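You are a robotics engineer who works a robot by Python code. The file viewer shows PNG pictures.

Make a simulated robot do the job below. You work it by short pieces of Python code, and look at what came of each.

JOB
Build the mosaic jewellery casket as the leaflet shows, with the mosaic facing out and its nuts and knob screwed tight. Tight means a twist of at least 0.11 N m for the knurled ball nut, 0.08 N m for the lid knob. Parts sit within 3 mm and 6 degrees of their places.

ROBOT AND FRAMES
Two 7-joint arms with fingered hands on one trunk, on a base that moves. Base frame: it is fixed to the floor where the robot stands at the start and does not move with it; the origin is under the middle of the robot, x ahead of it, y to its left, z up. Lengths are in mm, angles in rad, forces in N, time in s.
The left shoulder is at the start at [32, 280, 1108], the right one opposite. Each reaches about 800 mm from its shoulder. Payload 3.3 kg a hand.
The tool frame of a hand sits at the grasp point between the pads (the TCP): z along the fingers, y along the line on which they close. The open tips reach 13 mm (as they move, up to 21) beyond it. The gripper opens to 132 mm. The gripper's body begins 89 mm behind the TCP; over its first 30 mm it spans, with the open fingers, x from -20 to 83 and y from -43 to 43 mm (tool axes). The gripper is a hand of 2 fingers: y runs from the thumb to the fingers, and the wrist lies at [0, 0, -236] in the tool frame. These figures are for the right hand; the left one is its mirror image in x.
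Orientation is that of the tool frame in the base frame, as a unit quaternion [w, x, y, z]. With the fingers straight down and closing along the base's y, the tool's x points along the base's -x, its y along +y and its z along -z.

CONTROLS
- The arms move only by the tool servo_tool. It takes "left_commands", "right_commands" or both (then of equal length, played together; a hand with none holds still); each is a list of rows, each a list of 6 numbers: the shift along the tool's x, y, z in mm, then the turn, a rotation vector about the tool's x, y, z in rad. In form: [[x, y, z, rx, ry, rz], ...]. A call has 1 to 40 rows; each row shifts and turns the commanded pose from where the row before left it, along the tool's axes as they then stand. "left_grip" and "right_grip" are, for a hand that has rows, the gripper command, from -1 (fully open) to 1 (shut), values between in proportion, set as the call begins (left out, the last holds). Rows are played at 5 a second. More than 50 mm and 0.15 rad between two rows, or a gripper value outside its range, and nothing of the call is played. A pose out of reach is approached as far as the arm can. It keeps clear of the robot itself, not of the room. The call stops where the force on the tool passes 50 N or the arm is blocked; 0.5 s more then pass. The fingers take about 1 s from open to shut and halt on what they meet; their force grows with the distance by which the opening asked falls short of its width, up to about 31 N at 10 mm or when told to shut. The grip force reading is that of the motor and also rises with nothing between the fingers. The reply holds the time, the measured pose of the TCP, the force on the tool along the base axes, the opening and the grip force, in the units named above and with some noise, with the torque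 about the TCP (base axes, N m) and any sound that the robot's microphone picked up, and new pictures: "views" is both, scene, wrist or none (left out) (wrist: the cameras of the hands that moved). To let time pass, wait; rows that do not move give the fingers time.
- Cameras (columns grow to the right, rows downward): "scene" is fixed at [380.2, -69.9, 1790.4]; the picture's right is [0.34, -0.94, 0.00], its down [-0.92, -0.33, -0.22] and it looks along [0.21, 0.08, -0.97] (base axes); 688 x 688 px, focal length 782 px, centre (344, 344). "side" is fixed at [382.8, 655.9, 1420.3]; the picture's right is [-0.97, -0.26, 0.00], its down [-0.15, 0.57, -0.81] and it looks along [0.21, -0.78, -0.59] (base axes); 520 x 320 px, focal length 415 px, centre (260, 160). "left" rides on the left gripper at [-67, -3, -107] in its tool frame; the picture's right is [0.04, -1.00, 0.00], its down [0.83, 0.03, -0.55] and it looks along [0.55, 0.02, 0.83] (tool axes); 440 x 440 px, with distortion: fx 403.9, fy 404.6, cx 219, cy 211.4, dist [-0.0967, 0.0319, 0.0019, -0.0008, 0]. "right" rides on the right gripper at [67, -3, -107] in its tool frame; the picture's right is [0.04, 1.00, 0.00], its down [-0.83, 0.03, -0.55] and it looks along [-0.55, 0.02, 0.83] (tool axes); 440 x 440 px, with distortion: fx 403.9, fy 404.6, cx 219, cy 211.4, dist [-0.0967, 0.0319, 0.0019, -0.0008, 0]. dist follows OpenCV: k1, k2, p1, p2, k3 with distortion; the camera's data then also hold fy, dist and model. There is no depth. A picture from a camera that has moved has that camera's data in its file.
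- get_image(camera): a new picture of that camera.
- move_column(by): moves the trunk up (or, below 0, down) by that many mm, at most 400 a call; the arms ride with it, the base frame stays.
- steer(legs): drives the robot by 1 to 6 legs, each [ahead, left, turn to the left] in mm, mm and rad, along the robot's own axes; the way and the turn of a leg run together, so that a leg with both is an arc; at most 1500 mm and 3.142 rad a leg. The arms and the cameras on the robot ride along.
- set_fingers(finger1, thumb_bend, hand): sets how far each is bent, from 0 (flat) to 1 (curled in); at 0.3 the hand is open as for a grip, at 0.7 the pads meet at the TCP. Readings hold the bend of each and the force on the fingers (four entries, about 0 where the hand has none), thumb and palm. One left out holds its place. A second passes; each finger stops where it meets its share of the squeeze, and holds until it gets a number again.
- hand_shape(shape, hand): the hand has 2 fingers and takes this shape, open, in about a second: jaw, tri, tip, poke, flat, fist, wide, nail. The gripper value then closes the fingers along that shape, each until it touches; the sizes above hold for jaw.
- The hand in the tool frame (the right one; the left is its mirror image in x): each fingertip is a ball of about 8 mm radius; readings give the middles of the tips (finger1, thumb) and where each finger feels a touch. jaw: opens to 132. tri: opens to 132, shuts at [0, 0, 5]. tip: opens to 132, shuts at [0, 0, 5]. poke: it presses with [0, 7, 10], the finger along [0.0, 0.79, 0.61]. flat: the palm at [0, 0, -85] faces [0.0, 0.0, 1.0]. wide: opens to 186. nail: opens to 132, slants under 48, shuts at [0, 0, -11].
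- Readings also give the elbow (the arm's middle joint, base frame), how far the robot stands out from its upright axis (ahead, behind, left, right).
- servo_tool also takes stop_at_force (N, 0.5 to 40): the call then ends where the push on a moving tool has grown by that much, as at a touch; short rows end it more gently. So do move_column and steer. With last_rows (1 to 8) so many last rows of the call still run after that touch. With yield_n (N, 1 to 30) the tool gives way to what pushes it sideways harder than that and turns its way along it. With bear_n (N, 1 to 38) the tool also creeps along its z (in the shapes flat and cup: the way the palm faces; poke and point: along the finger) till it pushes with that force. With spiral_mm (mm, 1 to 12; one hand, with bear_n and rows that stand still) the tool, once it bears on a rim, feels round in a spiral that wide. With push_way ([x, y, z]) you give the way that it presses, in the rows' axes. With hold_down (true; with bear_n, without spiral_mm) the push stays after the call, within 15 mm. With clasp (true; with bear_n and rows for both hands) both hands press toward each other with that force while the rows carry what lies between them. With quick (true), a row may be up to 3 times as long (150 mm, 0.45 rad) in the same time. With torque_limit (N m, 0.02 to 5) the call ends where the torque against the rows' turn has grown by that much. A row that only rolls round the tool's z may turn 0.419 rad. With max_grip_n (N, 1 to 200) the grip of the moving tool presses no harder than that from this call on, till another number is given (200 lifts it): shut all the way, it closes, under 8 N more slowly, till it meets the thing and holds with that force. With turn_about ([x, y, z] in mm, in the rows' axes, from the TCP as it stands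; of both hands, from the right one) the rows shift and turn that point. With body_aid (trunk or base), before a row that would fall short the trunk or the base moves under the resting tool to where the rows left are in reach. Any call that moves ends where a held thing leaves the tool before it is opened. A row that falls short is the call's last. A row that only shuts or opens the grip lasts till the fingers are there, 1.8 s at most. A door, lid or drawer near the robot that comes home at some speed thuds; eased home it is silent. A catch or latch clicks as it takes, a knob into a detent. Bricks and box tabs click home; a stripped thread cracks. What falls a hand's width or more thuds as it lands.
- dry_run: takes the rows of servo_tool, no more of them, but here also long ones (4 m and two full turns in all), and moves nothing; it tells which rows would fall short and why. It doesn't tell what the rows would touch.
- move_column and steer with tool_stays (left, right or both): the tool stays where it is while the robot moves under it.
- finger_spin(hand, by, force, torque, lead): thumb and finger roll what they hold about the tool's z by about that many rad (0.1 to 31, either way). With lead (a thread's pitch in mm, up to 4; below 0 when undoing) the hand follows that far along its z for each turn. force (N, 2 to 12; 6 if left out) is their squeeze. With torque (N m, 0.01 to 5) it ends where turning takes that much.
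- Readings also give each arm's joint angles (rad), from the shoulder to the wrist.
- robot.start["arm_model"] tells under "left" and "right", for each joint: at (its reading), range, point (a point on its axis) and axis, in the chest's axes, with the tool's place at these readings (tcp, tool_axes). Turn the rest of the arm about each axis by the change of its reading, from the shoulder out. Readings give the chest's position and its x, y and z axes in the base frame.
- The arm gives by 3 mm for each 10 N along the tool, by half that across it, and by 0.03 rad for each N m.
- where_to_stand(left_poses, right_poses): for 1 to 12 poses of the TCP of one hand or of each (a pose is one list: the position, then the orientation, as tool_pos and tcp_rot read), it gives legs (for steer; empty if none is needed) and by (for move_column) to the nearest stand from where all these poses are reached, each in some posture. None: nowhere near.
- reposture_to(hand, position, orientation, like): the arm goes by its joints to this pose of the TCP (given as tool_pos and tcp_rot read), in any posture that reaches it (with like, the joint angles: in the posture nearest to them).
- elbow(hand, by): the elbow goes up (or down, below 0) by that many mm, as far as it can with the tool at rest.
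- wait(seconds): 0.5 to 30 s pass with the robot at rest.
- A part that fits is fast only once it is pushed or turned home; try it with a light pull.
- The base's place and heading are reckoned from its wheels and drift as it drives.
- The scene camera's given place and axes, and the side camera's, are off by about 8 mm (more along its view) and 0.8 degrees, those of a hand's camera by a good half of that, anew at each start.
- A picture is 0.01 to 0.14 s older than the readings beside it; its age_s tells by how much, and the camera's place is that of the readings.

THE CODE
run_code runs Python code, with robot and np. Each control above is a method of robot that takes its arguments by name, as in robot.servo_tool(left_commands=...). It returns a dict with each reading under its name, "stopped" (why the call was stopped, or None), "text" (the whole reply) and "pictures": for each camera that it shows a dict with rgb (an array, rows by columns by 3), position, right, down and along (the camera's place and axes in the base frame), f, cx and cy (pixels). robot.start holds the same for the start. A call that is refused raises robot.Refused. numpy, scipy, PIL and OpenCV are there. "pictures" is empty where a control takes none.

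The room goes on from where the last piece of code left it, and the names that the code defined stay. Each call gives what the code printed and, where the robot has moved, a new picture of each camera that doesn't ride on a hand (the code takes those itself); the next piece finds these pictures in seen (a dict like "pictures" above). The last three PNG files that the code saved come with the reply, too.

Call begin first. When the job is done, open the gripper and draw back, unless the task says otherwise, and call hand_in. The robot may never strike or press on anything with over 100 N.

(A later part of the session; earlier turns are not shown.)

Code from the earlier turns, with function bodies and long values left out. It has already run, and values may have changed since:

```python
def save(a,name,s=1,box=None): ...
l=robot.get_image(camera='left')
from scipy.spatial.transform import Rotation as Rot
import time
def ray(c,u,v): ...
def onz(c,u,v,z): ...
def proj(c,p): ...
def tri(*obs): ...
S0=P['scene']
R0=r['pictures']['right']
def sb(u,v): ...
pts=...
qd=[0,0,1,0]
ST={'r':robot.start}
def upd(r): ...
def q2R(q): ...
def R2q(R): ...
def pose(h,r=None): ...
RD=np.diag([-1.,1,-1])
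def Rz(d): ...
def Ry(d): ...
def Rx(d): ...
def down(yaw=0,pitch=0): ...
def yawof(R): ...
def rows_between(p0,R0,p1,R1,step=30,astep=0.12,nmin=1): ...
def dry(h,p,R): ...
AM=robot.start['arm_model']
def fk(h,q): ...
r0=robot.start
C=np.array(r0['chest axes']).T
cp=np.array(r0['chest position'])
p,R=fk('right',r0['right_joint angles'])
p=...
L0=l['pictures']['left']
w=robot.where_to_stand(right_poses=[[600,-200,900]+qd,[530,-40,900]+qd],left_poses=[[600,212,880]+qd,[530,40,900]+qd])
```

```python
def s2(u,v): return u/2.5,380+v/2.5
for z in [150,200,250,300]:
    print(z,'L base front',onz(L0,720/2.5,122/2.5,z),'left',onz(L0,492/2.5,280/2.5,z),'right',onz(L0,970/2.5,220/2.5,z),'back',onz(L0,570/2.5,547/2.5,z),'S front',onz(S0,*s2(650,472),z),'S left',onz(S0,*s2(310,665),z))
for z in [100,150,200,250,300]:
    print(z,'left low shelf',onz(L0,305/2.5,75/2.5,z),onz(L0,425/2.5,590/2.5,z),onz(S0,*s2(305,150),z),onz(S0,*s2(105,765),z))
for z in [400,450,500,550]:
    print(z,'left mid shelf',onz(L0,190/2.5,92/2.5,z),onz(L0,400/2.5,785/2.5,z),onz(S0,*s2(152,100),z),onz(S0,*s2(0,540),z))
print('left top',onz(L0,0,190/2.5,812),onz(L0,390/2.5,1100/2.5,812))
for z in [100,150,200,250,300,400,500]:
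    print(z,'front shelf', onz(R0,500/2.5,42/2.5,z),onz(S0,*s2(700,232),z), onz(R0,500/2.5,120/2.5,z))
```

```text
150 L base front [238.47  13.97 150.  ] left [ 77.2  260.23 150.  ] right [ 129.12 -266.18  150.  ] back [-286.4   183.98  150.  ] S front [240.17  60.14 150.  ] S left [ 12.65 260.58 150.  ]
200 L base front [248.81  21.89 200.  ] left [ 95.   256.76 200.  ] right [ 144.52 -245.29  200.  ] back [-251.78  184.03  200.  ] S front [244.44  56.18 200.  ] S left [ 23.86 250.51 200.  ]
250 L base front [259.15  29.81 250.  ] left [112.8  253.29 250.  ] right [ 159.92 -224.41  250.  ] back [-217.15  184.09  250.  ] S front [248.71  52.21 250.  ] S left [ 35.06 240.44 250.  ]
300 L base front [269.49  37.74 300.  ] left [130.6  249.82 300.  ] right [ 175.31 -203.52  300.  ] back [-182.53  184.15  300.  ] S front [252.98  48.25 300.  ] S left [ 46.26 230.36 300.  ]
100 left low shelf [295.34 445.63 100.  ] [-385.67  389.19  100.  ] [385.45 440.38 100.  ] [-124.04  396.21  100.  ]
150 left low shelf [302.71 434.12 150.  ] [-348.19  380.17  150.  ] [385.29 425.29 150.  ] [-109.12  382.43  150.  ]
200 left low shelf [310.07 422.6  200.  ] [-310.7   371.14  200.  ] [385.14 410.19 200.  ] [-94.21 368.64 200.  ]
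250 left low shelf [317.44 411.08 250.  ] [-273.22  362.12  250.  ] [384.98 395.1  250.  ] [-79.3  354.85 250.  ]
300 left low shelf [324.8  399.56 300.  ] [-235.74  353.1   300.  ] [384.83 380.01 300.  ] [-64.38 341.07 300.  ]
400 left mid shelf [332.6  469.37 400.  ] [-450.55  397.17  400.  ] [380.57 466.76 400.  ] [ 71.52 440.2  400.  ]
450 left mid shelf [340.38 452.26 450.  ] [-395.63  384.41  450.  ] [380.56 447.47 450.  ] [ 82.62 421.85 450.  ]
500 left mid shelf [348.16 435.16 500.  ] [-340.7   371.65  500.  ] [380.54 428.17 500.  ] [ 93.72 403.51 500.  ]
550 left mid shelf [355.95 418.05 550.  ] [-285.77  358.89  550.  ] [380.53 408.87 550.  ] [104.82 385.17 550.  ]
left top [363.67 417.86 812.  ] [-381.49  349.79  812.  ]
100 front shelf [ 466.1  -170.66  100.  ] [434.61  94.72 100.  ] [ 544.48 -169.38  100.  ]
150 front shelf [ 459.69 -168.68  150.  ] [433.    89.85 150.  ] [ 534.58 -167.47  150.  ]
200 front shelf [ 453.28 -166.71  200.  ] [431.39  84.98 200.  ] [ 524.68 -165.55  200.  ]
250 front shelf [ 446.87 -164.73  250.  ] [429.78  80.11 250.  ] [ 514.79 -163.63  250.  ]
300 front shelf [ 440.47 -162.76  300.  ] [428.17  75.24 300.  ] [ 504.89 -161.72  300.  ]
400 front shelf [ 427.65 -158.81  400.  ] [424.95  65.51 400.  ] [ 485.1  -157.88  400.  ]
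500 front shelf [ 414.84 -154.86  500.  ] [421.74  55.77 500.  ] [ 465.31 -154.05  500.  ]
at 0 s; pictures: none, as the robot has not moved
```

```python
from scipy.optimize import least_squares
def fkf(h,q):
    m=AM[h]
    if 'A' not in m:
        m['A']=np.array(m['axis']);m['A']/=np.linalg.norm(m['A'],axis=1)[:,None];m['P']=np.array(m['point']);m['q0']=np.array(m['at'])
        m['K']=[np.array([[0,-a[2],a[1]],[a[2],0,-a[0]],[-a[1],a[0],0]]) for a in m['A']];m['K2']=[k@k for k in m['K']]
    R=np.eye(3);t=np.zeros(3);pts=[];ax=[]
    for i in range(7):
        th=q[i]-m['q0'][i];Ri=np.eye(3)+np.sin(th)*m['K'][i]+(1-np.cos(th))*m['K2'][i];pt=m['P'][i]
        pts.append(t+R@pt);ax.append(R@m['A'][i])
        t=t+R@(pt-Ri@pt);R=R@Ri
    return t+R@np.array(m['tcp']),R@np.array(m['tool_axes']).T,np.array(pts),np.array(ax)
def ik(h,p,R,q0,it=60,center=0.15):
    rg=np.array(AM[h]['range']);mid=rg.mean(1);hw=(rg[:,1]-rg[:,0])/2;q=np.array(q0,float)
    for k in range(it):
        pp,RR,pts,ax=fkf(h,q)
        e=np.r_[(p-pp)/300,Rot.from_matrix(R@RR.T).as_rotvec()]
        J=np.vstack([np.cross(ax,pp-pts).T/300,ax.T])
        Ji=J.T@np.linalg.inv(J@J.T+1e-4*np.eye(6))
        g=-((q-mid)/hw)**5;g[6]=0
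        dq=Ji@e+(np.eye(7)-Ji@J)@g*(center if k<it-8 else 0)
        dq*=min(1,0.4/np.abs(dq).max()); q=np.clip(q+dq,rg[:,0],rg[:,1])
    pp,RR,pts,ax=fkf(h,q)
    return q,np.linalg.norm(p-pp),np.min(np.minimum(q-rg[:,0],rg[:,1]-q)[:6]),pts[3]
def chest(bx,by,hd,dz):
    return np.array([bx,by,0])+Rz(hd)@np.array([14,0,1108+dz]),Rz(hd)@C
T={'casket':[530,0,880],'casketHi':[530,0,1020],'cNL':[475,60,900],'cNR':[490,-85,900],'liner':[725,-128,835],'frame':[708,37,840],'lid':[535,-242,840],'knob':[775,-227,839],'nut4':[642,273,835],'longA':[714,212,880],'longAhi':[714,212,980],'d2':[460,189,860],'post4':[619,-284,880]}
for stand in [(75,0,60),(100,30,65)]:
  for dz in [0,100,200]:
    cp_,C_=chest(*stand,dz);print(stand,dz)
    for k,p in T.items():
        q,e,mg,el=ik('right',C_.T@(np.array(p)-cp_),C_.T@down(50),[1.2,1.0,-1.2,1.3,0,1.3,0.0])
        print('  %9s'%k,q,'err %.0f mg %.2f'%(e,mg),(cp_+C_@el).round())
```

```text
(75, 0, 60) 0
     casket [ 2.6   1.3  -2.24  2.51 -1.47  0.36  1.34] err 25 mg 0.00 [ 606. -191. 1180.]
   casketHi [ 2.97  1.04 -2.37  2.33 -1.47  0.86  1.14] err 49 mg 0.00 [ 571. -185. 1263.]
        cNL [ 2.39  0.97 -1.99  2.51 -1.36  0.42  1.7 ] err 8 mg 0.00 [ 600. -105. 1228.]
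        cNR [ 0.64  2.33 -0.39  2.51 -1.04  0.47  1.17] err 104 mg 0.00 [ 479. -297. 1284.]
      liner [ 0.11  2.08 -0.65  1.73 -0.91  0.41  0.29] err 0 mg 0.49 [ 569. -232. 1235.]
      frame [ 2.17  1.2  -2.18  1.54 -1.47  0.19  0.47] err 3 mg 0.00 [ 619. -145. 1159.]
        lid [ 0.86  2.56 -1.45  2.47 -0.87  0.14  0.17] err 0 mg 0.01 [ 411. -346. 1268.]
       knob [ 0.12  2.05 -0.9   1.36 -0.83  0.63 -0.04] err 0 mg 0.52 [ 571. -240. 1223.]
       nut4 [ 1.87  0.33 -2.23  0.77 -1.31  0.57  0.61] err 0 mg 0.15 [ 536.   90. 1158.]
      longA [ 1.98  0.42 -2.49  0.68 -1.33  0.79  0.38] err 0 mg 0.08 [ 555.   62. 1180.]
    longAhi [ 2.28  0.28 -2.57  0.78 -1.22  1.25  0.42] err 152 mg 0.00 [ 510.   60. 1263.]
         d2 [ 2.12  0.56 -2.03  2.04 -1.22  0.29  1.61] err 0 mg 0.24 [ 566.   22. 1220.]
      post4 [ 0.81  2.49 -1.33  2.04 -0.99  0.41 -0.07] err 0 mg 0.08 [ 434. -336. 1270.]
(75, 0, 60) 100
     casket [ 1.76  1.36 -1.85  2.45 -1.46 -0.09  1.26] err 0 mg 0.01 [ 619. -177. 1212.]
   casketHi [ 2.85  1.23 -2.35  2.51 -1.47  0.52  1.32] err 22 mg 0.00 [ 594. -198. 1309.]
        cNL [ 1.98  0.96 -2.05  2.5  -1.3  -0.02  1.66] err 0 mg 0.02 [ 617.  -70. 1261.]
        cNR [ 0.08  2.12 -0.56  2.51 -0.85 -0.21  1.12] err 101 mg 0.00 [ 565. -224. 1348.]
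      liner [ 0.42  1.7  -0.85  1.58 -1.08  0.12  0.13] err 0 mg 0.38 [ 591. -250. 1230.]
      frame [ 1.59  1.22 -1.79  1.45 -1.31  0.02  0.41] err 0 mg 0.15 [ 624. -138. 1197.]
        lid [ 0.46  2.19 -1.75  2.33 -0.26 -0.18  0.12] err 0 mg 0.18 [ 522. -294. 1339.]
       knob [ 0.19  1.77 -0.93  1.22 -0.86  0.44 -0.12] err 0 mg 0.61 [ 590. -249. 1245.]
       nut4 [ 1.6   0.29 -2.13  0.56 -1.22  0.45  0.54] err 0 mg 0.25 [ 527.  103. 1184.]
      longA [ 1.71  0.47 -2.22  0.58 -1.27  0.54  0.35] err 0 mg 0.20 [ 564.   65. 1213.]
    longAhi [ 1.98  0.42 -2.49  0.68 -1.33  0.79  0.38] err 0 mg 0.08 [ 555.   62. 1280.]
         d2 [ 1.79  0.56 -2.    1.95 -1.2   0.01  1.53] err 0 mg 0.26 [ 577.   43. 1239.]
      post4 [ 0.59  2.27 -1.63  2.01 -0.5   0.21  0.02] err 0 mg 0.30 [ 498. -309. 1350.]
(75, 0, 60) 200
     casket [ 1.11  1.29 -1.59  2.2  -1.23 -0.41  1.02] err 0 mg 0.24 [ 615. -168. 1254.]
   casketHi [ 2.12  1.35 -2.03  2.51 -1.47  0.08  1.32] err 11 mg 0.00 [ 616. -181. 1339.]
        cNL [ 1.49  0.95 -1.94  2.27 -1.25 -0.36  1.45] err 0 mg 0.22 [ 619.  -63. 1272.]
        cNR [ 0.55  1.56 -1.2   2.5  -1.11 -0.55  0.98] err 0 mg 0.01 [ 597. -239. 1286.]
      liner [ 0.66  1.47 -1.3   1.34 -0.88  0.07  0.05] err 0 mg 0.59 [ 601. -225. 1266.]
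      frame [ 1.16  1.1  -1.56  1.21 -1.11 -0.05  0.27] err 0 mg 0.36 [ 617. -116. 1237.]
        lid [ 0.12  1.78 -1.67  2.08  0.03 -0.3   0.14] err 0 mg 0.43 [ 582. -264. 1342.]
       knob [ 0.52  1.45 -1.29  0.9  -0.81  0.38 -0.24] err 0 mg 0.65 [ 598. -228. 1257.]
       nut4 [ 1.35  0.13 -2.57  0.31 -0.67  0.83  0.95] err 29 mg 0.00 [ 490.  110. 1205.]
      longA [ 1.46  0.36 -2.47  0.41 -0.89  0.75  0.57] err 0 mg 0.10 [ 543.   78. 1241.]
    longAhi [ 1.71  0.47 -2.22  0.58 -1.27  0.54  0.35] err 0 mg 0.20 [ 564.   65. 1313.]
         d2 [ 1.43  0.54 -1.89  1.71 -1.17 -0.23  1.32] err 0 mg 0.29 [ 571.   44. 1247.]
      post4 [ 0.32  1.93 -1.73  1.84 -0.12  0.08  0.11] err 0 mg 0.63 [ 565. -276. 1381.]
(100, 30, 65) 0
     casket [ 0.4   2.27 -0.34  2.51 -0.98  0.31  1.3 ] err 89 mg 0.00 [ 560. -191. 1286.]
   casketHi [ 0.61  2.41  0.09  2.51 -1.23  0.99  1.19] err 5 mg 0.00 [ 503. -226. 1308.]
        cNL [-0.03  2.26  0.41  2.51 -0.96  0.44  1.8 ] err 103 mg 0.00 [ 582. -114. 1298.]
        cNR [ 1.2   2.57 -0.64  2.51 -1.25  0.72  0.93] err 134 mg 0.00 [ 437. -320. 1226.]
      liner [ 0.52  2.2  -1.13  1.89 -0.87  0.36  0.23] err 0 mg 0.37 [ 570. -219. 1247.]
      frame [ 1.61  1.54 -1.29  1.82 -1.47  0.06  0.53] err 109 mg 0.00 [ 645. -152. 1115.]
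        lid [-0.18  2.41 -2.13  2.43  0.58  0.15 -0.13] err 0 mg 0.08 [ 573. -123. 1306.]
       knob [ 0.44  2.17 -1.38  1.49 -0.68  0.62 -0.05] err 0 mg 0.39 [ 578. -213. 1242.]
       nut4 [ 1.98  0.71 -2.12  1.39 -1.32  0.32  0.91] err 0 mg 0.15 [ 618.   72. 1177.]
      longA [ 2.16  0.86 -2.24  1.29 -1.42  0.39  0.61] err 0 mg 0.04 [ 632.   23. 1198.]
    longAhi [ 2.43  0.65 -2.56  1.15 -1.47  0.72  0.49] err 1 mg 0.00 [ 593.   36. 1266.]
         d2 [ 2.16  0.7  -2.    2.35 -1.24  0.24  1.86] err 0 mg 0.17 [ 608.   60. 1220.]
      post4 [ 0.18  2.57 -1.93  2.06  0.08  0.51 -0.01] err 6 mg 0.00 [ 514. -173. 1334.]
(100, 30, 65) 100
     casket [-0.21  2.02 -0.31  2.51 -0.88 -0.27  1.25] err 60 mg 0.00 [ 632. -121. 1316.]
   casketHi [ 0.53  2.31 -0.22  2.51 -1.05  0.55  1.31] err 75 mg 0.00 [ 539. -212. 1390.]
        cNL [ 2.03  1.12 -2.09  2.51 -1.36 -0.08  1.89] err 75 mg 0.00 [ 655.  -37. 1254.]
        cNR [ 0.58  2.4  -1.3   2.51 -0.73 -0.29  0.77] err 176 mg 0.00 [ 525. -236. 1381.]
      liner [ 0.45  1.97 -1.31  1.79 -0.64  0.19  0.24] err 0 mg 0.60 [ 609. -204. 1291.]
      frame [ 0.98  1.52 -1.15  1.75 -1.35 -0.07  0.48] err 0 mg 0.11 [ 646. -147. 1192.]
        lid [ 0.28  2.14 -2.16  2.31  0.28 -0.15 -0.1 ] err 0 mg 0.21 [ 581. -212. 1339.]
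       knob [ 0.4   1.94 -1.56  1.41 -0.41  0.5   0.06] err 0 mg 0.62 [ 611. -204. 1283.]
       nut4 [ 1.64  0.72 -1.93  1.26 -1.24  0.12  0.82] err 0 mg 0.23 [ 622.   82. 1202.]
      longA [ 1.8   0.92 -2.    1.25 -1.32  0.19  0.6 ] err 0 mg 0.15 [ 645.   26. 1229.]
    longAhi [ 2.16  0.86 -2.24  1.29 -1.42  0.39  0.61] err 0 mg 0.04 [ 632.   23. 1298.]
         d2 [ 1.8   0.68 -2.02  2.24 -1.22 -0.1   1.77] err 0 mg 0.24 [ 617.   88. 1237.]
      post4 [ 0.4   2.31 -2.01  2.01 -0.01  0.25 -0.03] err 0 mg 0.26 [ 548. -224. 1370.]
(100, 30, 65) 200
     casket [ 0.63  1.47 -1.27  2.39 -1.11 -0.55  1.03] err 0 mg 0.13 [ 643. -149. 1266.]
   casketHi [ 0.06  2.16 -0.4   2.51 -0.88 -0.07  1.27] err 85 mg 0.00 [ 603. -143. 1460.]
        cNL [ 1.41  1.05 -1.98  2.5  -1.28 -0.53  1.64] err 0 mg 0.02 [ 652.  -18. 1261.]
        cNR [ 0.28  1.77 -1.45  2.51 -0.48 -0.74  0.63] err 31 mg 0.00 [ 629. -187. 1338.]
      liner [ 0.38  1.68 -1.42  1.56 -0.47  0.12  0.22] err 0 mg 0.88 [ 633. -182. 1313.]
      frame [ 0.84  1.37 -1.33  1.54 -1.02 -0.12  0.37] err 0 mg 0.44 [ 648. -121. 1252.]
        lid [-0.22  1.69 -1.79  2.04  0.53 -0.3   0.06] err 0 mg 0.47 [ 630. -189. 1316.]
       knob [ 0.15  1.64 -1.53  1.17 -0.15  0.47  0.19] err 0 mg 0.92 [ 633. -183. 1300.]
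       nut4 [ 1.3   0.61 -1.7   0.93 -1.16 -0.03  0.59] err 0 mg 0.31 [ 599.   95. 1222.]
      longA [ 1.41  0.85 -1.75  1.03 -1.2   0.05  0.46] err 0 mg 0.27 [ 636.   41. 1257.]
    longAhi [ 1.8   0.92 -2.    1.25 -1.32  0.19  0.6 ] err 0 mg 0.15 [ 645.   26. 1329.]
         d2 [ 1.39  0.68 -1.91  1.98 -1.19 -0.36  1.53] err 0 mg 0.28 [ 612.   84. 1242.]
      post4 [ 0.2   1.88 -2.08  1.82  0.35  0.07  0.13] err 0 mg 0.49 [ 615. -202. 1371.]
at 0 s; pictures: none, as the robot has not moved
```

```python
for uv in [(512,152),(497,185),(550,130),(945,140),(520,525)]: print(onz(L0,uv[0]/2.5,uv[1]/2.5,200))
def clear(bx,by,hd):
    a=np.radians(hd-5); ext=150*(abs(np.cos(a))+abs(np.sin(a)))+102
    n=np.array([np.cos(np.radians(5)),np.sin(np.radians(5))]); m=np.array([-n[1],n[0]])
    return 436-n@[bx,by]-ext, 385-m@[bx,by]-ext
TR={'casket':[530,0,880],'casketHi':[530,0,1000],'cFL':[570,60,900],'cNLhi':[480,55,990],'cNRhi':[495,-80,990],'liner':[725,-128,835],'lid':[535,-242,840],'knob':[775,-227,839],'post4':[619,-284,880],'post1':[606,-139,960]}
TL={'casket':[530,0,880],'cFR':[585,-70,900],'cFRhi':[585,-70,990],'cNLhi':[480,55,990],'cNRhi':[495,-80,990],'frame':[708,37,840],'framehi':[708,37,940],'nut4':[642,273,835],'longA':[714,212,880],'longAhi':[714,212,980],'d2':[460,189,860],'d2hi':[460,189,960]}
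def score(h,T,stand,dz):
    cp_,C_=chest(*stand,dz);o=[]
    for k,p in T.items():
        q,e,mg,el=ik(h,C_.T@(np.array(p)-cp_),C_.T@down(stand[2] if h=='right' else stand[2]+180),[1.0,1.1,-1.5,1.5,-0.9,0,0.0],it=30)
        o.append((min(mg,q[3]-0.2) if e<1 else -e/100,k))
    return min(o)
t0=time.time()
for h,T,hds,bys in [('right',TR,[20,30,40],[-60,-20,20]),('left',TL,[-15,-25,-35],[-100,-60,-20])]:
  res=[]
  for hd in hds:
    for by in bys:
        bx=100+(clear(100,by,hd)[0]-22)
        for dz in [150,220]:
            res.append((score(h,T,(bx,by,hd),dz),round(bx),by,hd,dz,round(clear(bx,by,hd)[1])))
  res.sort(reverse=True)
  for x in res[:6]: print(h,x)
print(time.time()-t0)
```

```text
[227.03 227.81 200.  ]
[194.92 244.85 200.  ]
[246.8  189.21 200.  ]
[ 226.72 -205.8   200.  ]
[-216.56  244.22  200.  ]
right ((np.float64(0.14583798301341688), 'post1'), 109, -60, 40, 220, 143)
right ((np.float64(0.13260486666083948), 'post4'), 118, -60, 30, 150, 154)
right ((np.float64(0.12456693824422138), 'post4'), 115, -20, 30, 150, 114)
right ((np.float64(0.0951923653634481), 'post1'), 111, 20, 30, 150, 73)
right ((np.float64(0.09283950914044015), 'cNRhi'), 105, -20, 40, 220, 103)
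right ((np.float64(0.08324402071795567), 'post1'), 109, -60, 40, 150, 143)
left ((np.float64(0.04683973241491657), 'd2hi'), 116, -100, -25, 220, 188)
left ((np.float64(0.03799984855676808), 'd2hi'), 113, -60, -25, 220, 148)
left ((np.float64(0.018482803980935936), 'd2hi'), 129, -100, -15, 150, 202)
left ((np.float64(-0.19179906776288558), 'cNLhi'), 110, -100, -35, 220, 181)
left ((np.float64(-0.2066658704836415), 'frame'), 125, -60, -15, 150, 161)
left ((np.float64(-0.20831355182274444), 'd2hi'), 109, -20, -25, 150, 108)
7.816272974014282
at 0 s; pictures: none, as the robot has not moved
```

```python
def clear(bx,by,hd):
    a=np.radians(hd-5); ext=170*(abs(np.cos(a))+abs(np.sin(a)))+80
    n=np.array([np.cos(np.radians(5)),np.sin(np.radians(5))]); m=np.array([-n[1],n[0]])
    return 436-n@[bx,by]-ext, 385-m@[bx,by]-ext
r=upd(robot.move_column(by=170));print(r['chest position'],r['chest axes'],r['stopped'])
r=upd(robot.steer(legs=[[0,0,0.524],[79,-81,0]]));print(r['text'])
```

```text
[5.9, 0.3, 1276.6] [[0.9999, 0.0, -0.0129], [0.0, 1.0, -0.0003], [0.0129, 0.0003, 0.9999]] None
t: 5.9
left_tool_pos: [357.5, 329.0, 1292.6]
left_tcp_rot: [0.0, -0.257, 0.966, 0.0]
left_force: [-0.2, -1.1, 0.4]
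left_moment: [0.01, -0.02, -0.04]
left_finger_gap: 132.0
left_grasp_force: 0.1
left_shape: jaw
left_bend: [0.3, 0.3]
left_finger forces: [0.0, 0.0, 0.1, 0.0, 0.0, 0.1]
left_fingertips: [[0.4, 74.1, 4.9], [0.1, -74.2, 4.8]]
left_joint angles: [2.702, -0.073, -2.56, 1.203, -1.307, 1.381, -2.314]
left_elbow: [134.2, 263.4, 1529.2]
right_tool_pos: [508.3, 55.2, 1286.7]
right_tcp_rot: [-0.001, -0.257, 0.966, -0.001]
right_force: [1.0, -0.1, 0.8]
right_moment: [0.0, 0.0, 0.02]
right_finger_gap: 131.7
right_grasp_force: 0.0
right_shape: jaw
right_bend: [0.3, 0.3]
right_finger forces: [0.0, 0.0, 0.0, 0.1, 0.0, 0.0]
right_fingertips: [[-0.2, 72.6, 5.2], [0.5, -74.2, 4.6]]
right_joint angles: [2.674, -0.188, -2.464, 1.131, -1.288, 1.403, 0.969]
right_elbow: [360.1, -127.0, 1517.3]
trunk travel left (down, up): [-558.0, 203.0]
robot x, y, heading: [107.2, -30.7, 0.519]
stands out: [487.0, 292.0, 338.0, 341.0]
chest position: [112.7, -26.8, 1277.1]
chest axes: [[0.8681, 0.4962, -0.0127], [-0.4962, 0.8682, -0.0003], [0.0109, 0.0065, 0.9999]]
at 6 s; pictures: scene, side
```

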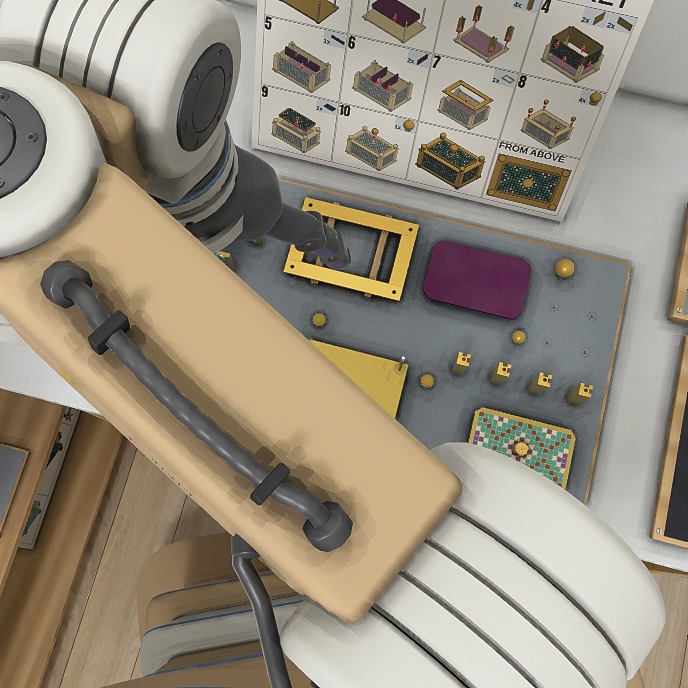

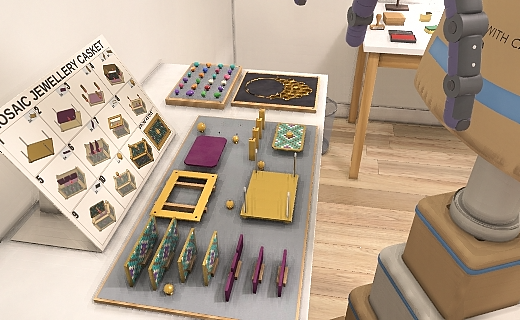

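```python
def chest_now():
    r=ST['r'];return np.array(r['chest position']),np.array(r['chest axes']).T
def ik_now(h,p,R,q0=None):
    cp_,C_=chest_now()
    if q0 is None:q0=[1.0,1.1,-1.5,1.5,-0.9,0,0.0]
    return ik(h,C_.T@(np.array(p,float)-cp_),C_.T@R,q0)
CMD={}
def brief(r,h):
    p,R=pose(h,r)
    return 't%.0f %s p%s yaw%.1f tilt%.1f F%s M%s gap%.1f gf%.1f stop:%s'%(r['t'],h[0],p,yawof(R),np.degrees(np.arccos(min(1,-R[2,2]))),r[h+'_force'],r[h+'_moment'],r[h+'_finger_gap'],r[h+'_grasp_force'],r['stopped'])
def extra(r):
    ks=[k for k in r if k not in robot.start and k not in('pictures',)]
    return {k:r[k] for k in ks}
def servo(h,rows,grip=None,**kw):
    a={h+'_commands':rows}
    if grip is not None:a[h+'_grip']=grip
    r=upd(robot.servo_tool(**a,**kw))
    e=extra(r)
    if e: print('   +',e)
    return r
def go(h,p,R=None,step=30,astep=0.12,grip=None,v=True,settle=0,**kw):
    p0,R0=pose(h)
    if R is None:R=R0
    rows=rows_between(p0,R0,np.array(p,float),R,step,astep)+[[0.]*6]*settle
    for i in range(0,len(rows),40):
        r=servo(h,rows[i:i+40],grip,**kw)
        if r['stopped']:break
    if v or r['stopped']:print(brief(r,h))
    return r
SH=[]
def shot(h,tag=''):
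    r=robot.get_image(camera=h);c=dict(r['pictures'][h]);c['tag']=tag;c['h']=h
    c['tp'],c['tR']=pose(h);SH.append(c);return c
p=[620,-60,1060];R=down(10,25)
q,e,mg,el=ik_now('right',p,R);print(q,e,mg)
r=upd(robot.reposture_to(hand='right',position=p,orientation=R2q(R),like=[float(x) for x in q]));print(brief(r,'right'),r['right_joint angles'],r['chest position'])
c=shot('right');print({k:v for k,v in c.items() if k!='rgb'})
save(c['rgb'][::-1,::-1],'a.png',2.5)
```

```text
[ 2.15  0.56 -2.09  2.11 -1.27 -0.11  1.82] 2.2914314707516465e-13 0.19639215624700967
t9 r p[ 620.6  -61.7 1060.9] yaw10.1 tilt25.2 F[-0.6, -1.1, 0.8] M[0.01, -0.01, 0.02] gap131.7 gf0.0 stop:None [2.171, 0.55, -2.093, 2.122, -1.274, -0.099, 1.841] [114.4, -28.9, 1276.8]
{'position': array([ 516.5,  -80.3, 1129.5]), 'right': array([-0.21,  0.98, -0.02]), 'down': array([0.51, 0.13, 0.85]), 'along': array([ 0.84,  0.17, -0.52]), 'f': 403.9, 'cx': 219.0, 'cy': 211.4, 'fy': 404.6, 'dist': array([-0.1 ,  0.03,  0.  , -0.  ,  0.  ]), 'model': 'radial', 'age_s': 0.027, 'tag': '', 'h': 'right', 'tp': array([ 620.6,  -61.7, 1060.9]), 'tR': array([[-0.89, -0.18,  0.42],
       [-0.16,  0.98,  0.07],
       [-0.43, -0.  , -0.91]])}
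at 9 s; pictures: scene, side, a.png
```

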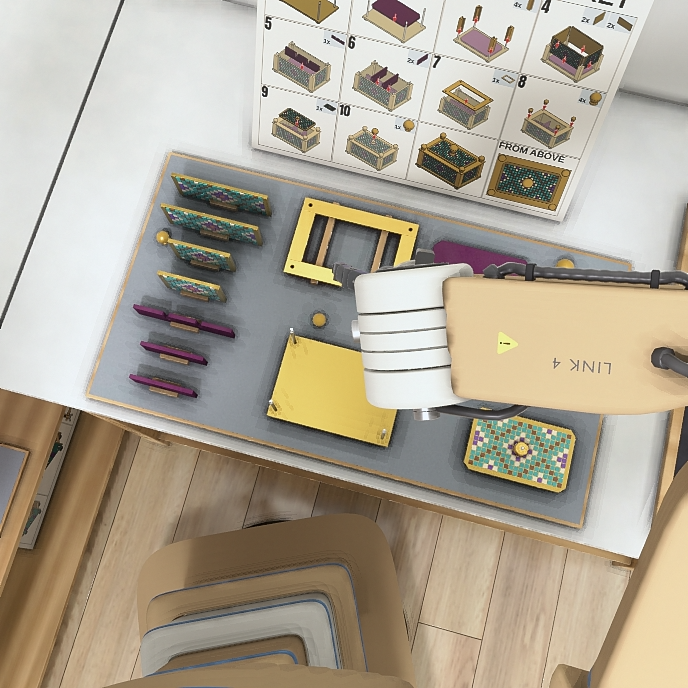

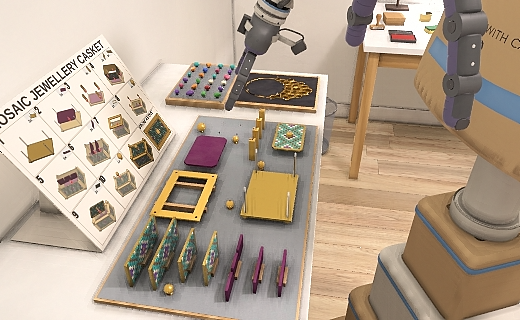

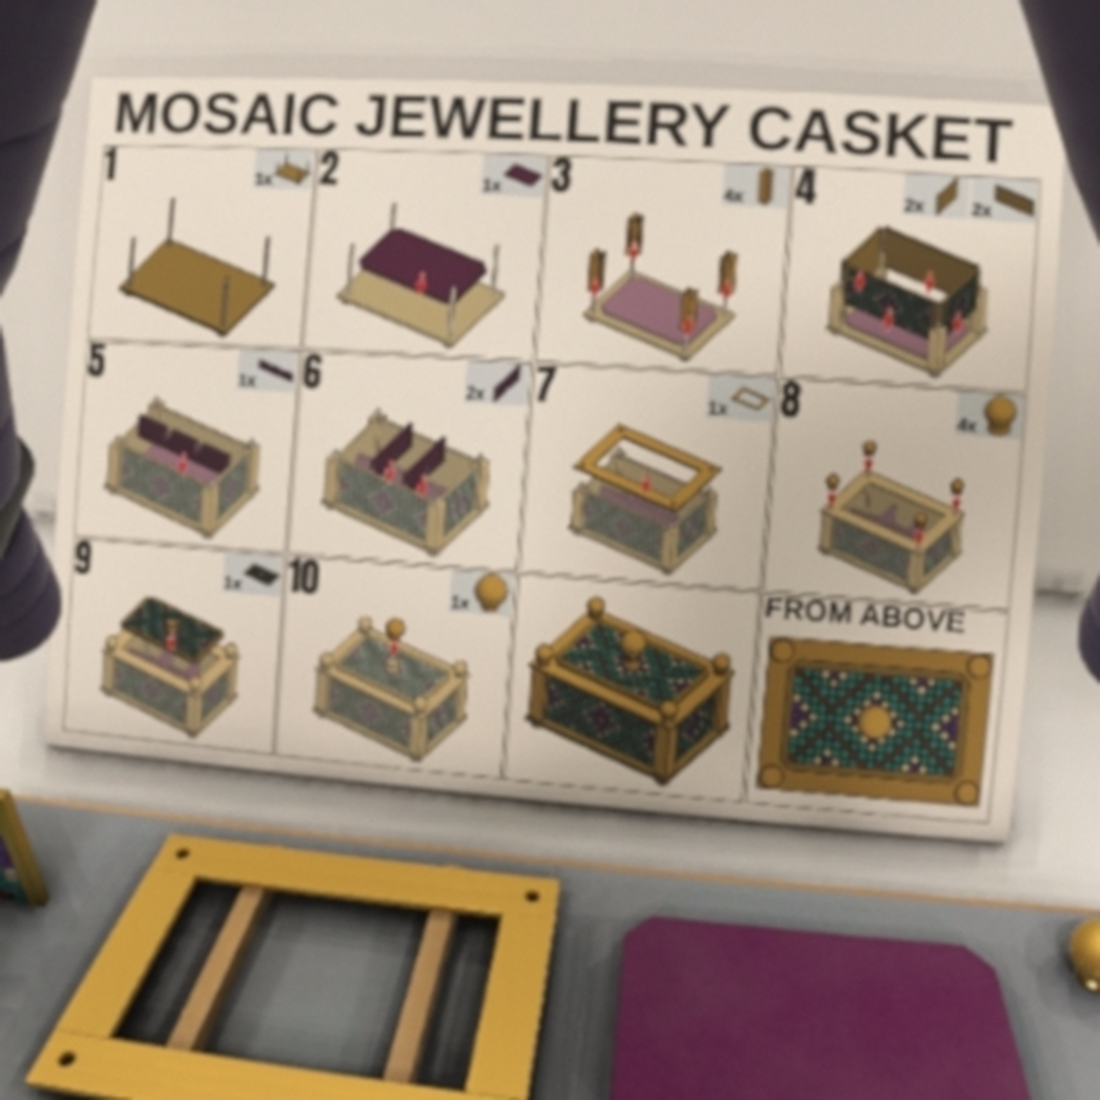

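```python
def fl(u,v,s=2.5): return 439-(u/s-0.5+0.5/s),439-(v/s-0.5+0.5/s)
c=SH[-1]
print(tri((c,*fl(797,185)),(S0,546,7)),tri((c,*fl(1008,838)),(S0,562,220)),tri((c,*fl(50,745)),(S0,252,148)))
go('right',[810,-90,1100],down(5,25));c=shot('right');save(c['rgb'][::-1,::-1],'a.png',2.5)
go('right',[790,40,1050],down(15,25));c=shot('right');save(c['rgb'][::-1,::-1],'b.png',2.5)
go('right',[770,-90,1000],down(5,20));c=shot('right');save(c['rgb'][::-1,::-1],'c.png',2.5)
```

```text
(array([ 962.74,  -91.12, 1052.93]), [1.2, 1.2]) (array([ 842.44, -209.75,  825.68]), [1.1, 1.1]) (array([806.34, 213.73, 817.83]), [0.9, 0.9])
   + {"right joints allow a turn about the tool's z of": [2.094, -4.189]}
t10 r p[ 810.4  -91.  1100. ] yaw5.1 tilt24.6 F[0.8, 0.8, -0.2] M[-0.03, -0.02, -0.02] gap131.7 gf0.0 stop:None
   + {"right joints allow a turn about the tool's z of": [2.618, -4.189]}
t13 r p[ 792.1   43.9 1047.6] yaw14.7 tilt25.4 F[0.1, -0.7, -0.1] M[-0.04, -0.02, 0.02] gap131.7 gf0.1 stop:None
   + {"right joints allow a turn about the tool's z of": [2.094, -4.363]}
t15 r p[769.8 -89.  997.6] yaw5.1 tilt19.6 F[0.7, 0.2, 0.0] M[0.02, 0.01, 0.02] gap131.7 gf0.0 stop:None
at 15 s; pictures: scene, side, a.png, b.png, c.png
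```

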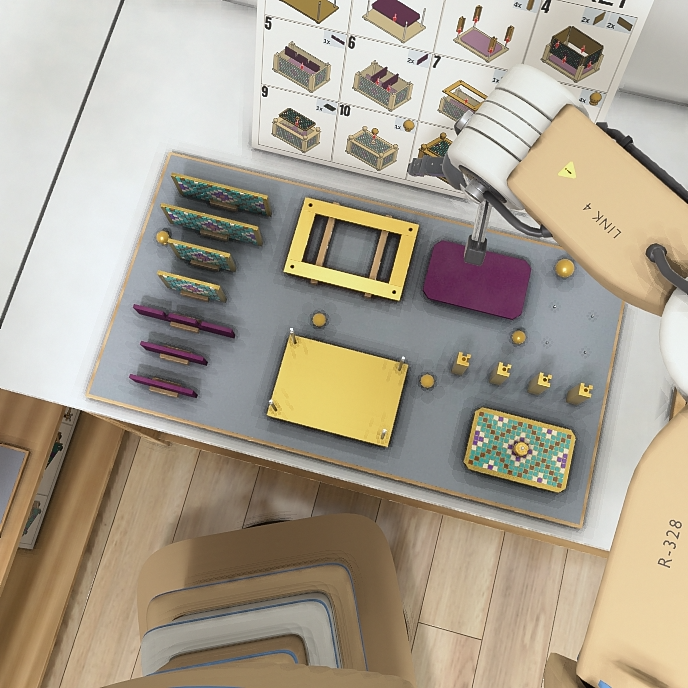

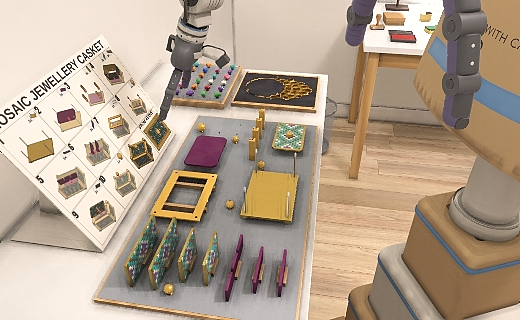

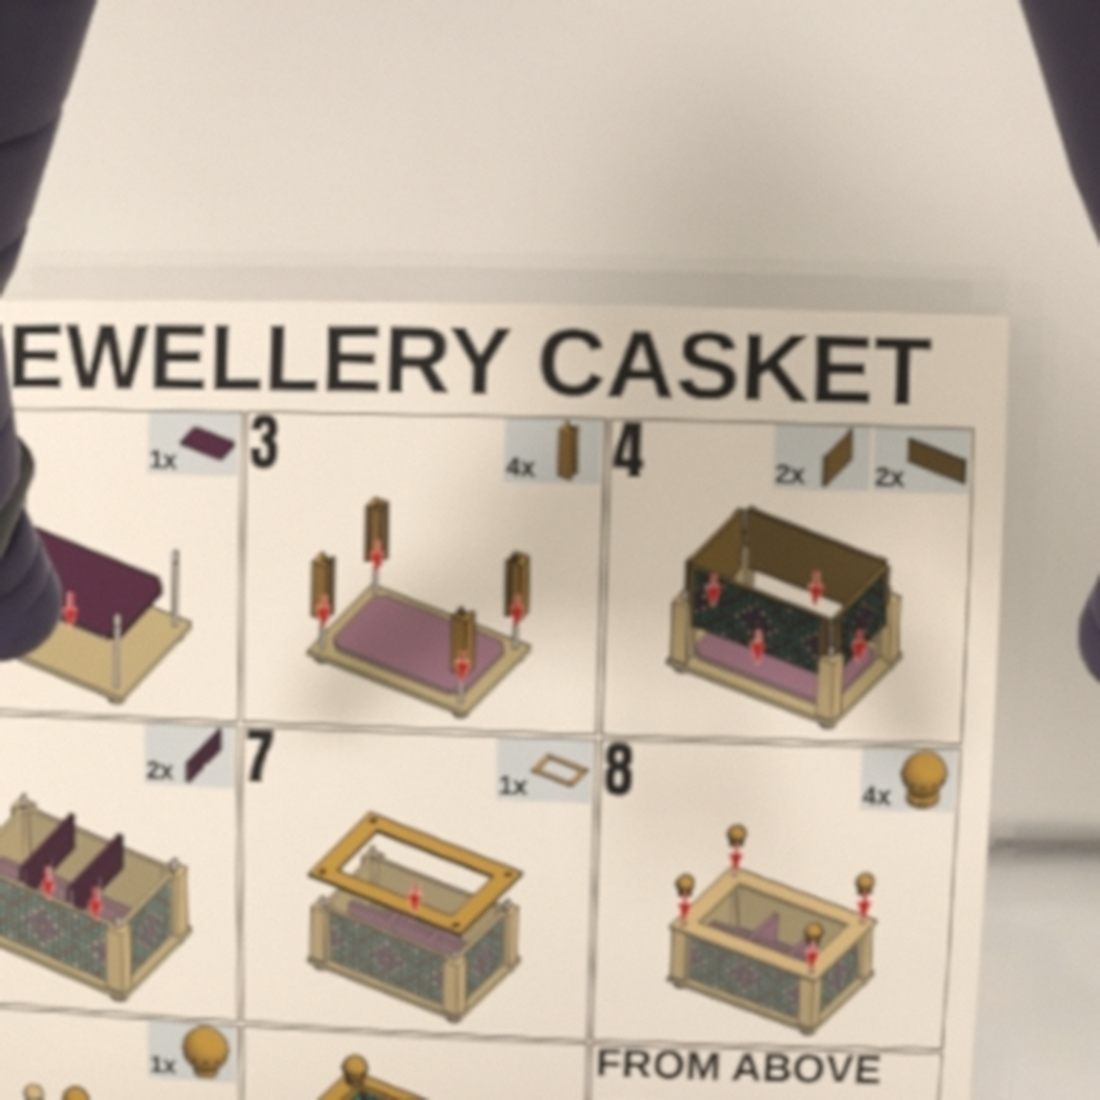

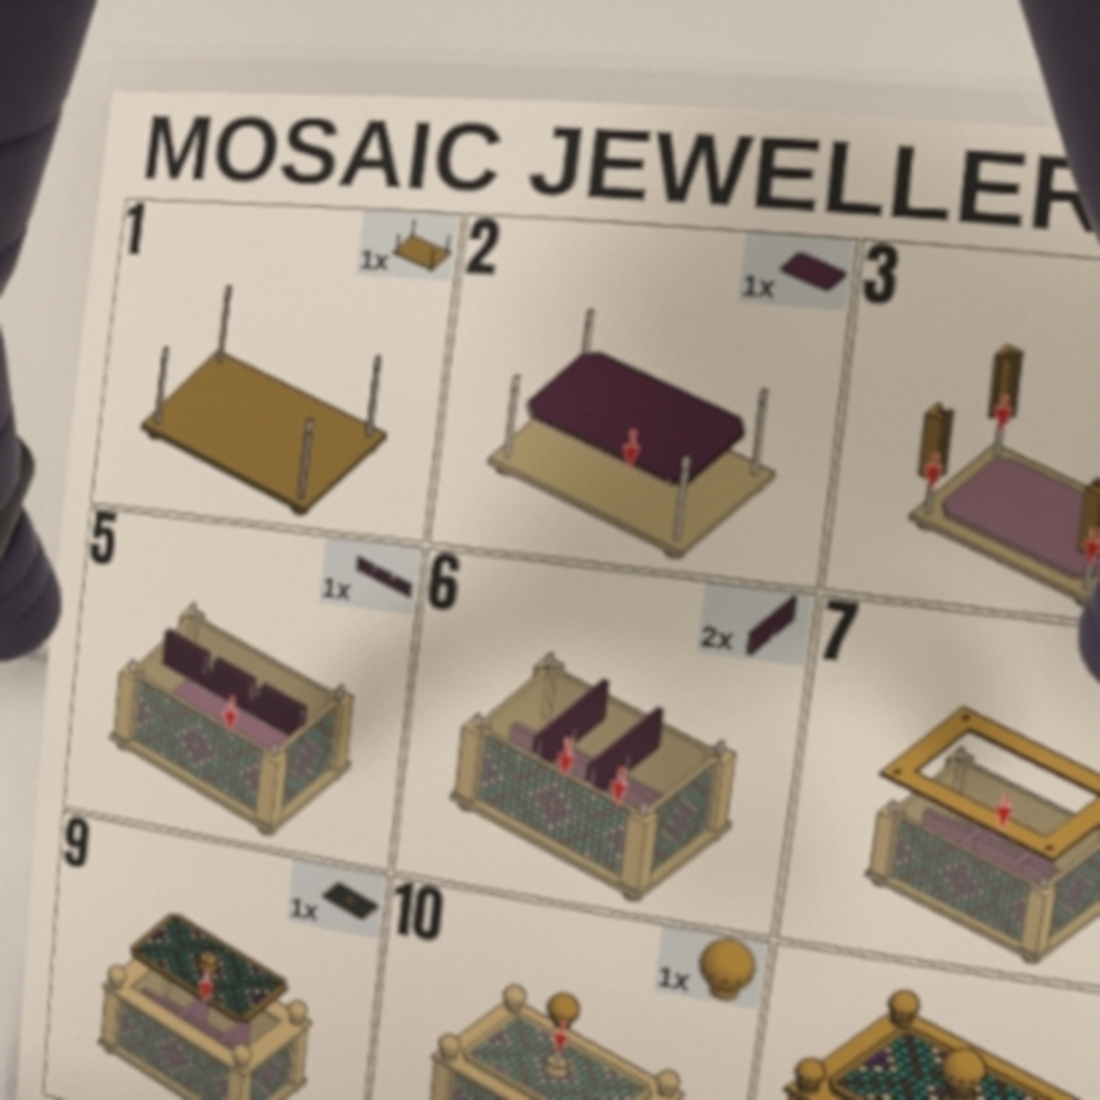

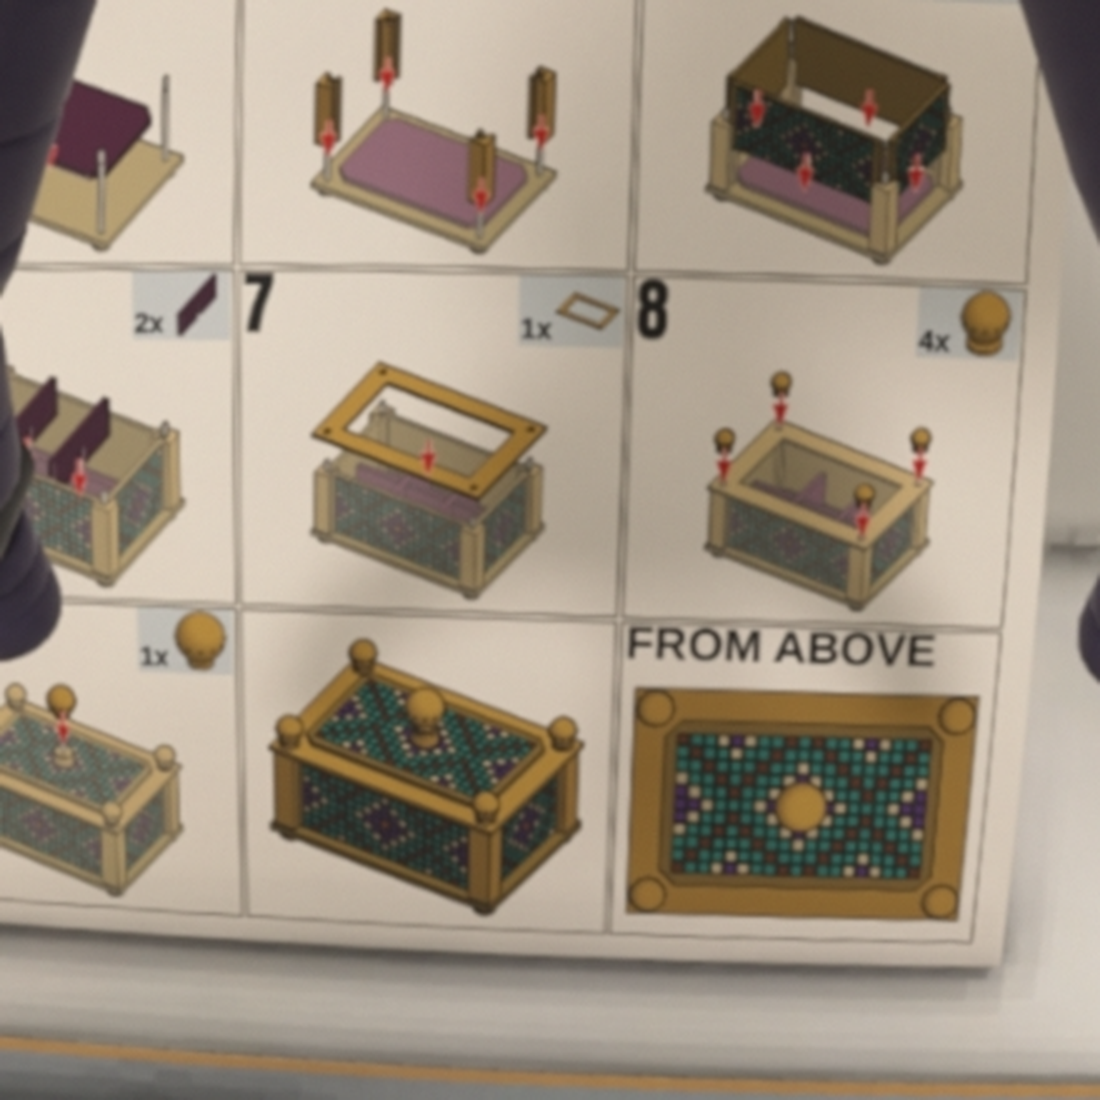

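```python
def extra(r):
    ks=[k for k in r if k not in robot.start and k not in('pictures',) and 'joints allow' not in k]
    return {k:r[k] for k in ks}
np.set_printoptions(precision=3,suppress=True,linewidth=160)
for i in range(4):
    r=upd(robot.wait(seconds=0.5));g=robot.get_image(camera='right');c=g['pictures']['right']
    p,R=pose('right');print(r['right_tool_pos'],r['right_tcp_rot'],c['position'],c['along'],R.T@(c['position']-p),r['right_force'])
print(g.keys(),repr(c['along']),r['right_joint angles'])
def look(h,tgt,d,yaw,pitch=0,off=0,v=True,roll=0):
    R=down(yaw,pitch)@Rx(roll); s=1 if h=='right' else -1
    pt=np.array([s*(67-0.66*(107+d))+off,0,d])
    p=np.array(tgt,float)-R@pt
    return p,R
LID=[535,-242,838]
for d,yaw,pit in [(110,5,0),(110,-50,0),(110,-100,0),(110,60,0),(110,120,0),(110,185,0),(110,5,-20),(110,185,-20),(110,95,-20)]:
    p,R=look('right',LID,d,yaw,pit);q,e,mg,el=ik_now('right',p,R);print(p,yaw,q,round(e),round(mg,2))
```

```text
[769.7, -89.1, 997.6] [0.17, -0.044, 0.984, 0.007] [ 672.   -99.9 1076.7] [ 0.795  0.094 -0.6  ] [  66.045   -2.151 -107.481] [-0.3, 0.8, 0.0]
[769.7, -89.1, 997.6] [0.17, -0.044, 0.984, 0.007] [ 672.   -99.9 1076.7] [ 0.795  0.094 -0.6  ] [  66.045   -2.151 -107.481] [0.0, -0.3, 0.8]
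[769.7, -89.1, 997.6] [0.17, -0.044, 0.984, 0.007] [ 672.   -99.9 1076.7] [ 0.795  0.094 -0.6  ] [  66.045   -2.151 -107.481] [-0.2, 0.5, -1.0]
[769.7, -89.1, 997.6] [0.17, -0.044, 0.984, 0.007] [ 672.   -99.9 1076.7] [ 0.795  0.094 -0.6  ] [  66.045   -2.151 -107.481] [1.0, 0.4, -0.6]
dict_keys(['stopped', 'text', 'taken', 'pictures']) array([ 0.795,  0.094, -0.6  ]) [1.869, 0.585, -2.108, 1.299, -1.124, 0.016, 1.155]
[ 459.07  -248.643  948.   ] 5 [ 1.809  1.26  -1.998  2.513 -1.405 -0.144  1.755] 25 0.0
[ 486.007 -183.612  948.   ] -50 [ 1.833  0.964 -2.036  2.424 -1.295 -0.096  2.805] 0 0.09
[ 548.235 -166.938  948.   ] -100 [ 1.638  0.966 -1.755  2.111 -1.438 -0.043  3.002] 0 0.03
[ 496.89  -308.008  948.   ] 60 [ 1.263  1.546 -1.368  2.42  -1.466 -0.092  0.342] 11 0.0
[ 573.11  -308.008  948.   ] 120 [ 1.663  1.427 -1.765  2.047 -1.466 -0.042 -0.959] 0 0.0
[ 610.93  -235.357  948.   ] 185 [ 1.807  1.123 -1.986  1.871 -1.342  0.03  -1.978] 0 0.12
[ 501.128 -244.963  967.435] 5 [ 1.919  1.13  -2.11   2.028 -1.403  0.362  1.276] 0 0.06
[ 568.872 -239.037  967.435] 185 [ 1.866  1.249 -2.022  2.485 -1.418 -0.435 -1.494] 0 0.03
[ 537.963 -275.872  967.435] 95 [ 2.037  0.86  -2.331  2.244 -1.425  0.035  0.125] 0 0.04
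at 17 s; pictures: scene, side
```

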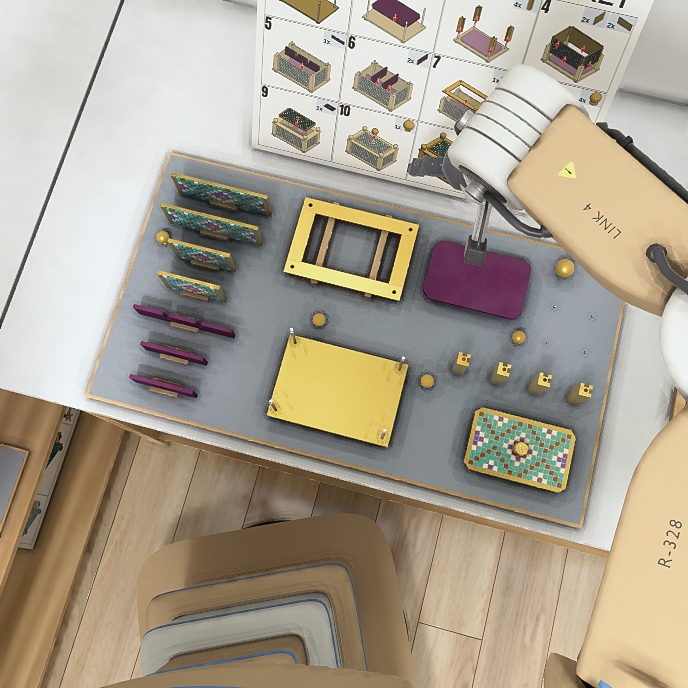

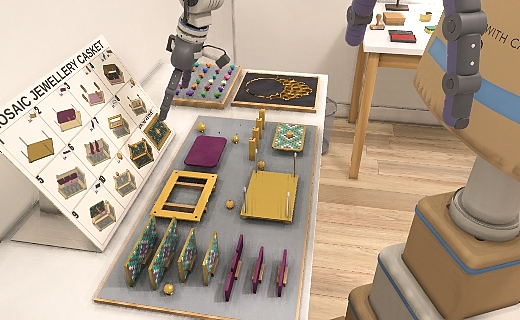

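```python
def sgo(h,p,R=None,**kw):
    p0,R0=pose(h)
    if R is None:R=R0
    t=dry(h,p,R)
    if not t.startswith('every row'):
        print('SKIP',np.round(p),t.split('\n')[0][:330]);return None
    return go(h,p,R,**kw)
def mosaic(cs,name,s=1.0,cols=3,flip=True):
    ims=[(c['rgb'][::-1,::-1] if flip else c['rgb']) if isinstance(c,dict) else c for c in cs]
    while len(ims)%cols: ims.append(np.zeros_like(ims[0]))
    save(np.vstack([np.hstack(ims[i:i+cols]) for i in range(0,len(ims),cols)]),name,s)
go('right',[620,-180,990],down(5,0))
cal=[]
for d,yaw,pit in [(110,5,-20),(110,-45,-10),(110,-90,0),(120,-20,-25),(120,50,-15),(120,95,-15),(110,130,0),(110,185,0),(90,185,15)]:
    p,R=look('right',LID,d,yaw,pit)
    r=sgo('right',p,R,settle=2)
    if r:
        c=shot('right','cal');cal.append(c);print(c['tR'].T@(c['position']-c['tp']),r['right_joint angles'])
mosaic(cal,'a.png')
```

```text
t19 r p[ 618.3 -182.5  992.5] yaw5.0 tilt0.5 F[0.0, -0.1, 0.0] M[0.0, -0.05, 0.0] gap131.7 gf0.1 stop:None
   + {'left_mean force': [0.04, 0.04, 0.08], 'right_mean force': [-0.02, -0.54, 0.11]}
t21 r p[ 500.7 -246.3  967.8] yaw4.9 tilt20.3 F[-0.4, 0.6, -0.4] M[0.0, -0.01, 0.03] gap131.7 gf0.1 stop:None
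[  67.822   -1.544 -106.36 ] [1.981, 1.119, -2.187, 2.054, -1.368, 0.374, 1.3]
   + {'left_mean force': [0.34, 0.45, 0.04], 'right_mean force': [0.01, -0.02, -0.12]}
t23 r p[ 493.  -200.6  961.8] yaw-45.2 tilt9.9 F[0.2, 0.8, -1.7] M[-0.01, 0.02, -0.02] gap131.7 gf0.0 stop:None
[  65.415   -1.423 -105.681] [1.965, 1.22, -2.108, 2.349, -1.227, 0.08, 2.403]
SKIP [ 535. -166.  948.] right hand would fall short: row 5, 6 (row 5: joint 7 at its end (1 is at the shoulder); short by 10.0 mm and 0.122 rad; another posture of the arm reaches the last pose; with body_aid the robot looks for a place from which the rows are in reach)
   + {'left_mean force': [-0.3, -0.06, 0.24], 'right_mean force': [0.34, -0.33, -0.11]}
t24 r p[ 513.5 -232.1  979.4] yaw-19.9 tilt25.2 F[0.3, -0.2, -1.3] M[0.0, -0.01, 0.0] gap131.7 gf0.1 stop:None
[  67.152   -1.544 -108.2  ] [1.984, 1.211, -2.149, 1.927, -1.347, 0.499, 1.546]
   + {'left_mean force': [-0.17, 0.25, -0.27], 'right_mean force': [0.06, 0.09, -0.09]}
t27 r p[ 502.9 -280.8  973.5] yaw50.2 tilt15.1 F[-0.2, -0.8, 0.6] M[0.02, -0.01, 0.0] gap131.7 gf0.1 stop:None
[  66.329   -2.388 -108.386] [2.145, 1.073, -2.335, 2.264, -1.41, 0.209, 0.714]
   + {'left_mean force': [0.04, -0.65, -0.2], 'right_mean force': [-0.05, 0.18, -0.05]}
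t29 r p[ 540.2 -290.1  977.3] yaw94.9 tilt14.9 F[-0.6, -0.2, -0.5] M[0.01, 0.01, 0.0] gap131.7 gf0.0 stop:None
[  66.057   -3.16  -106.712] [2.157, 1.035, -2.358, 2.299, -1.44, 0.035, 0.01]
   + {'left_mean force': [-0.1, 0.12, 0.04], 'right_mean force': [0.39, -0.2, 0.0]}
t30 r p[ 585.1 -301.3  948.4] yaw130.0 tilt0.2 F[-0.9, 0.2, 0.2] M[0.04, -0.05, 0.0] gap131.7 gf0.1 stop:None
[  65.317   -1.247 -106.234] [2.164, 1.34, -2.365, 2.026, -1.314, 0.012, -1.112]
   + {'left_mean force': [-0.14, 0.31, 0.29], 'right_mean force': [-0.25, 0.36, 0.03]}
t33 r p[ 610.3 -234.9  947.6] yaw-175.3 tilt0.6 F[0.2, 0.3, -0.4] M[0.01, -0.01, -0.02] gap131.7 gf0.1 stop:None
[  66.582   -3.386 -106.073] [1.998, 1.073, -2.262, 1.906, -1.213, 0.08, -1.925]
   + {'left_mean force': [0.0, -0.39, -0.28], 'right_mean force': [0.17, 0.17, -0.09]}
t34 r p[ 618.3 -235.   907.5] yaw-175.0 tilt14.8 F[0.3, 0.3, -0.5] M[0.03, -0.02, 0.03] gap131.7 gf0.0 stop:None
[  68.531   -5.336 -106.482] [1.773, 0.871, -2.26, 1.428, -1.199, 0.408, -2.19]
at 34 s; pictures: scene, side, a.png
```

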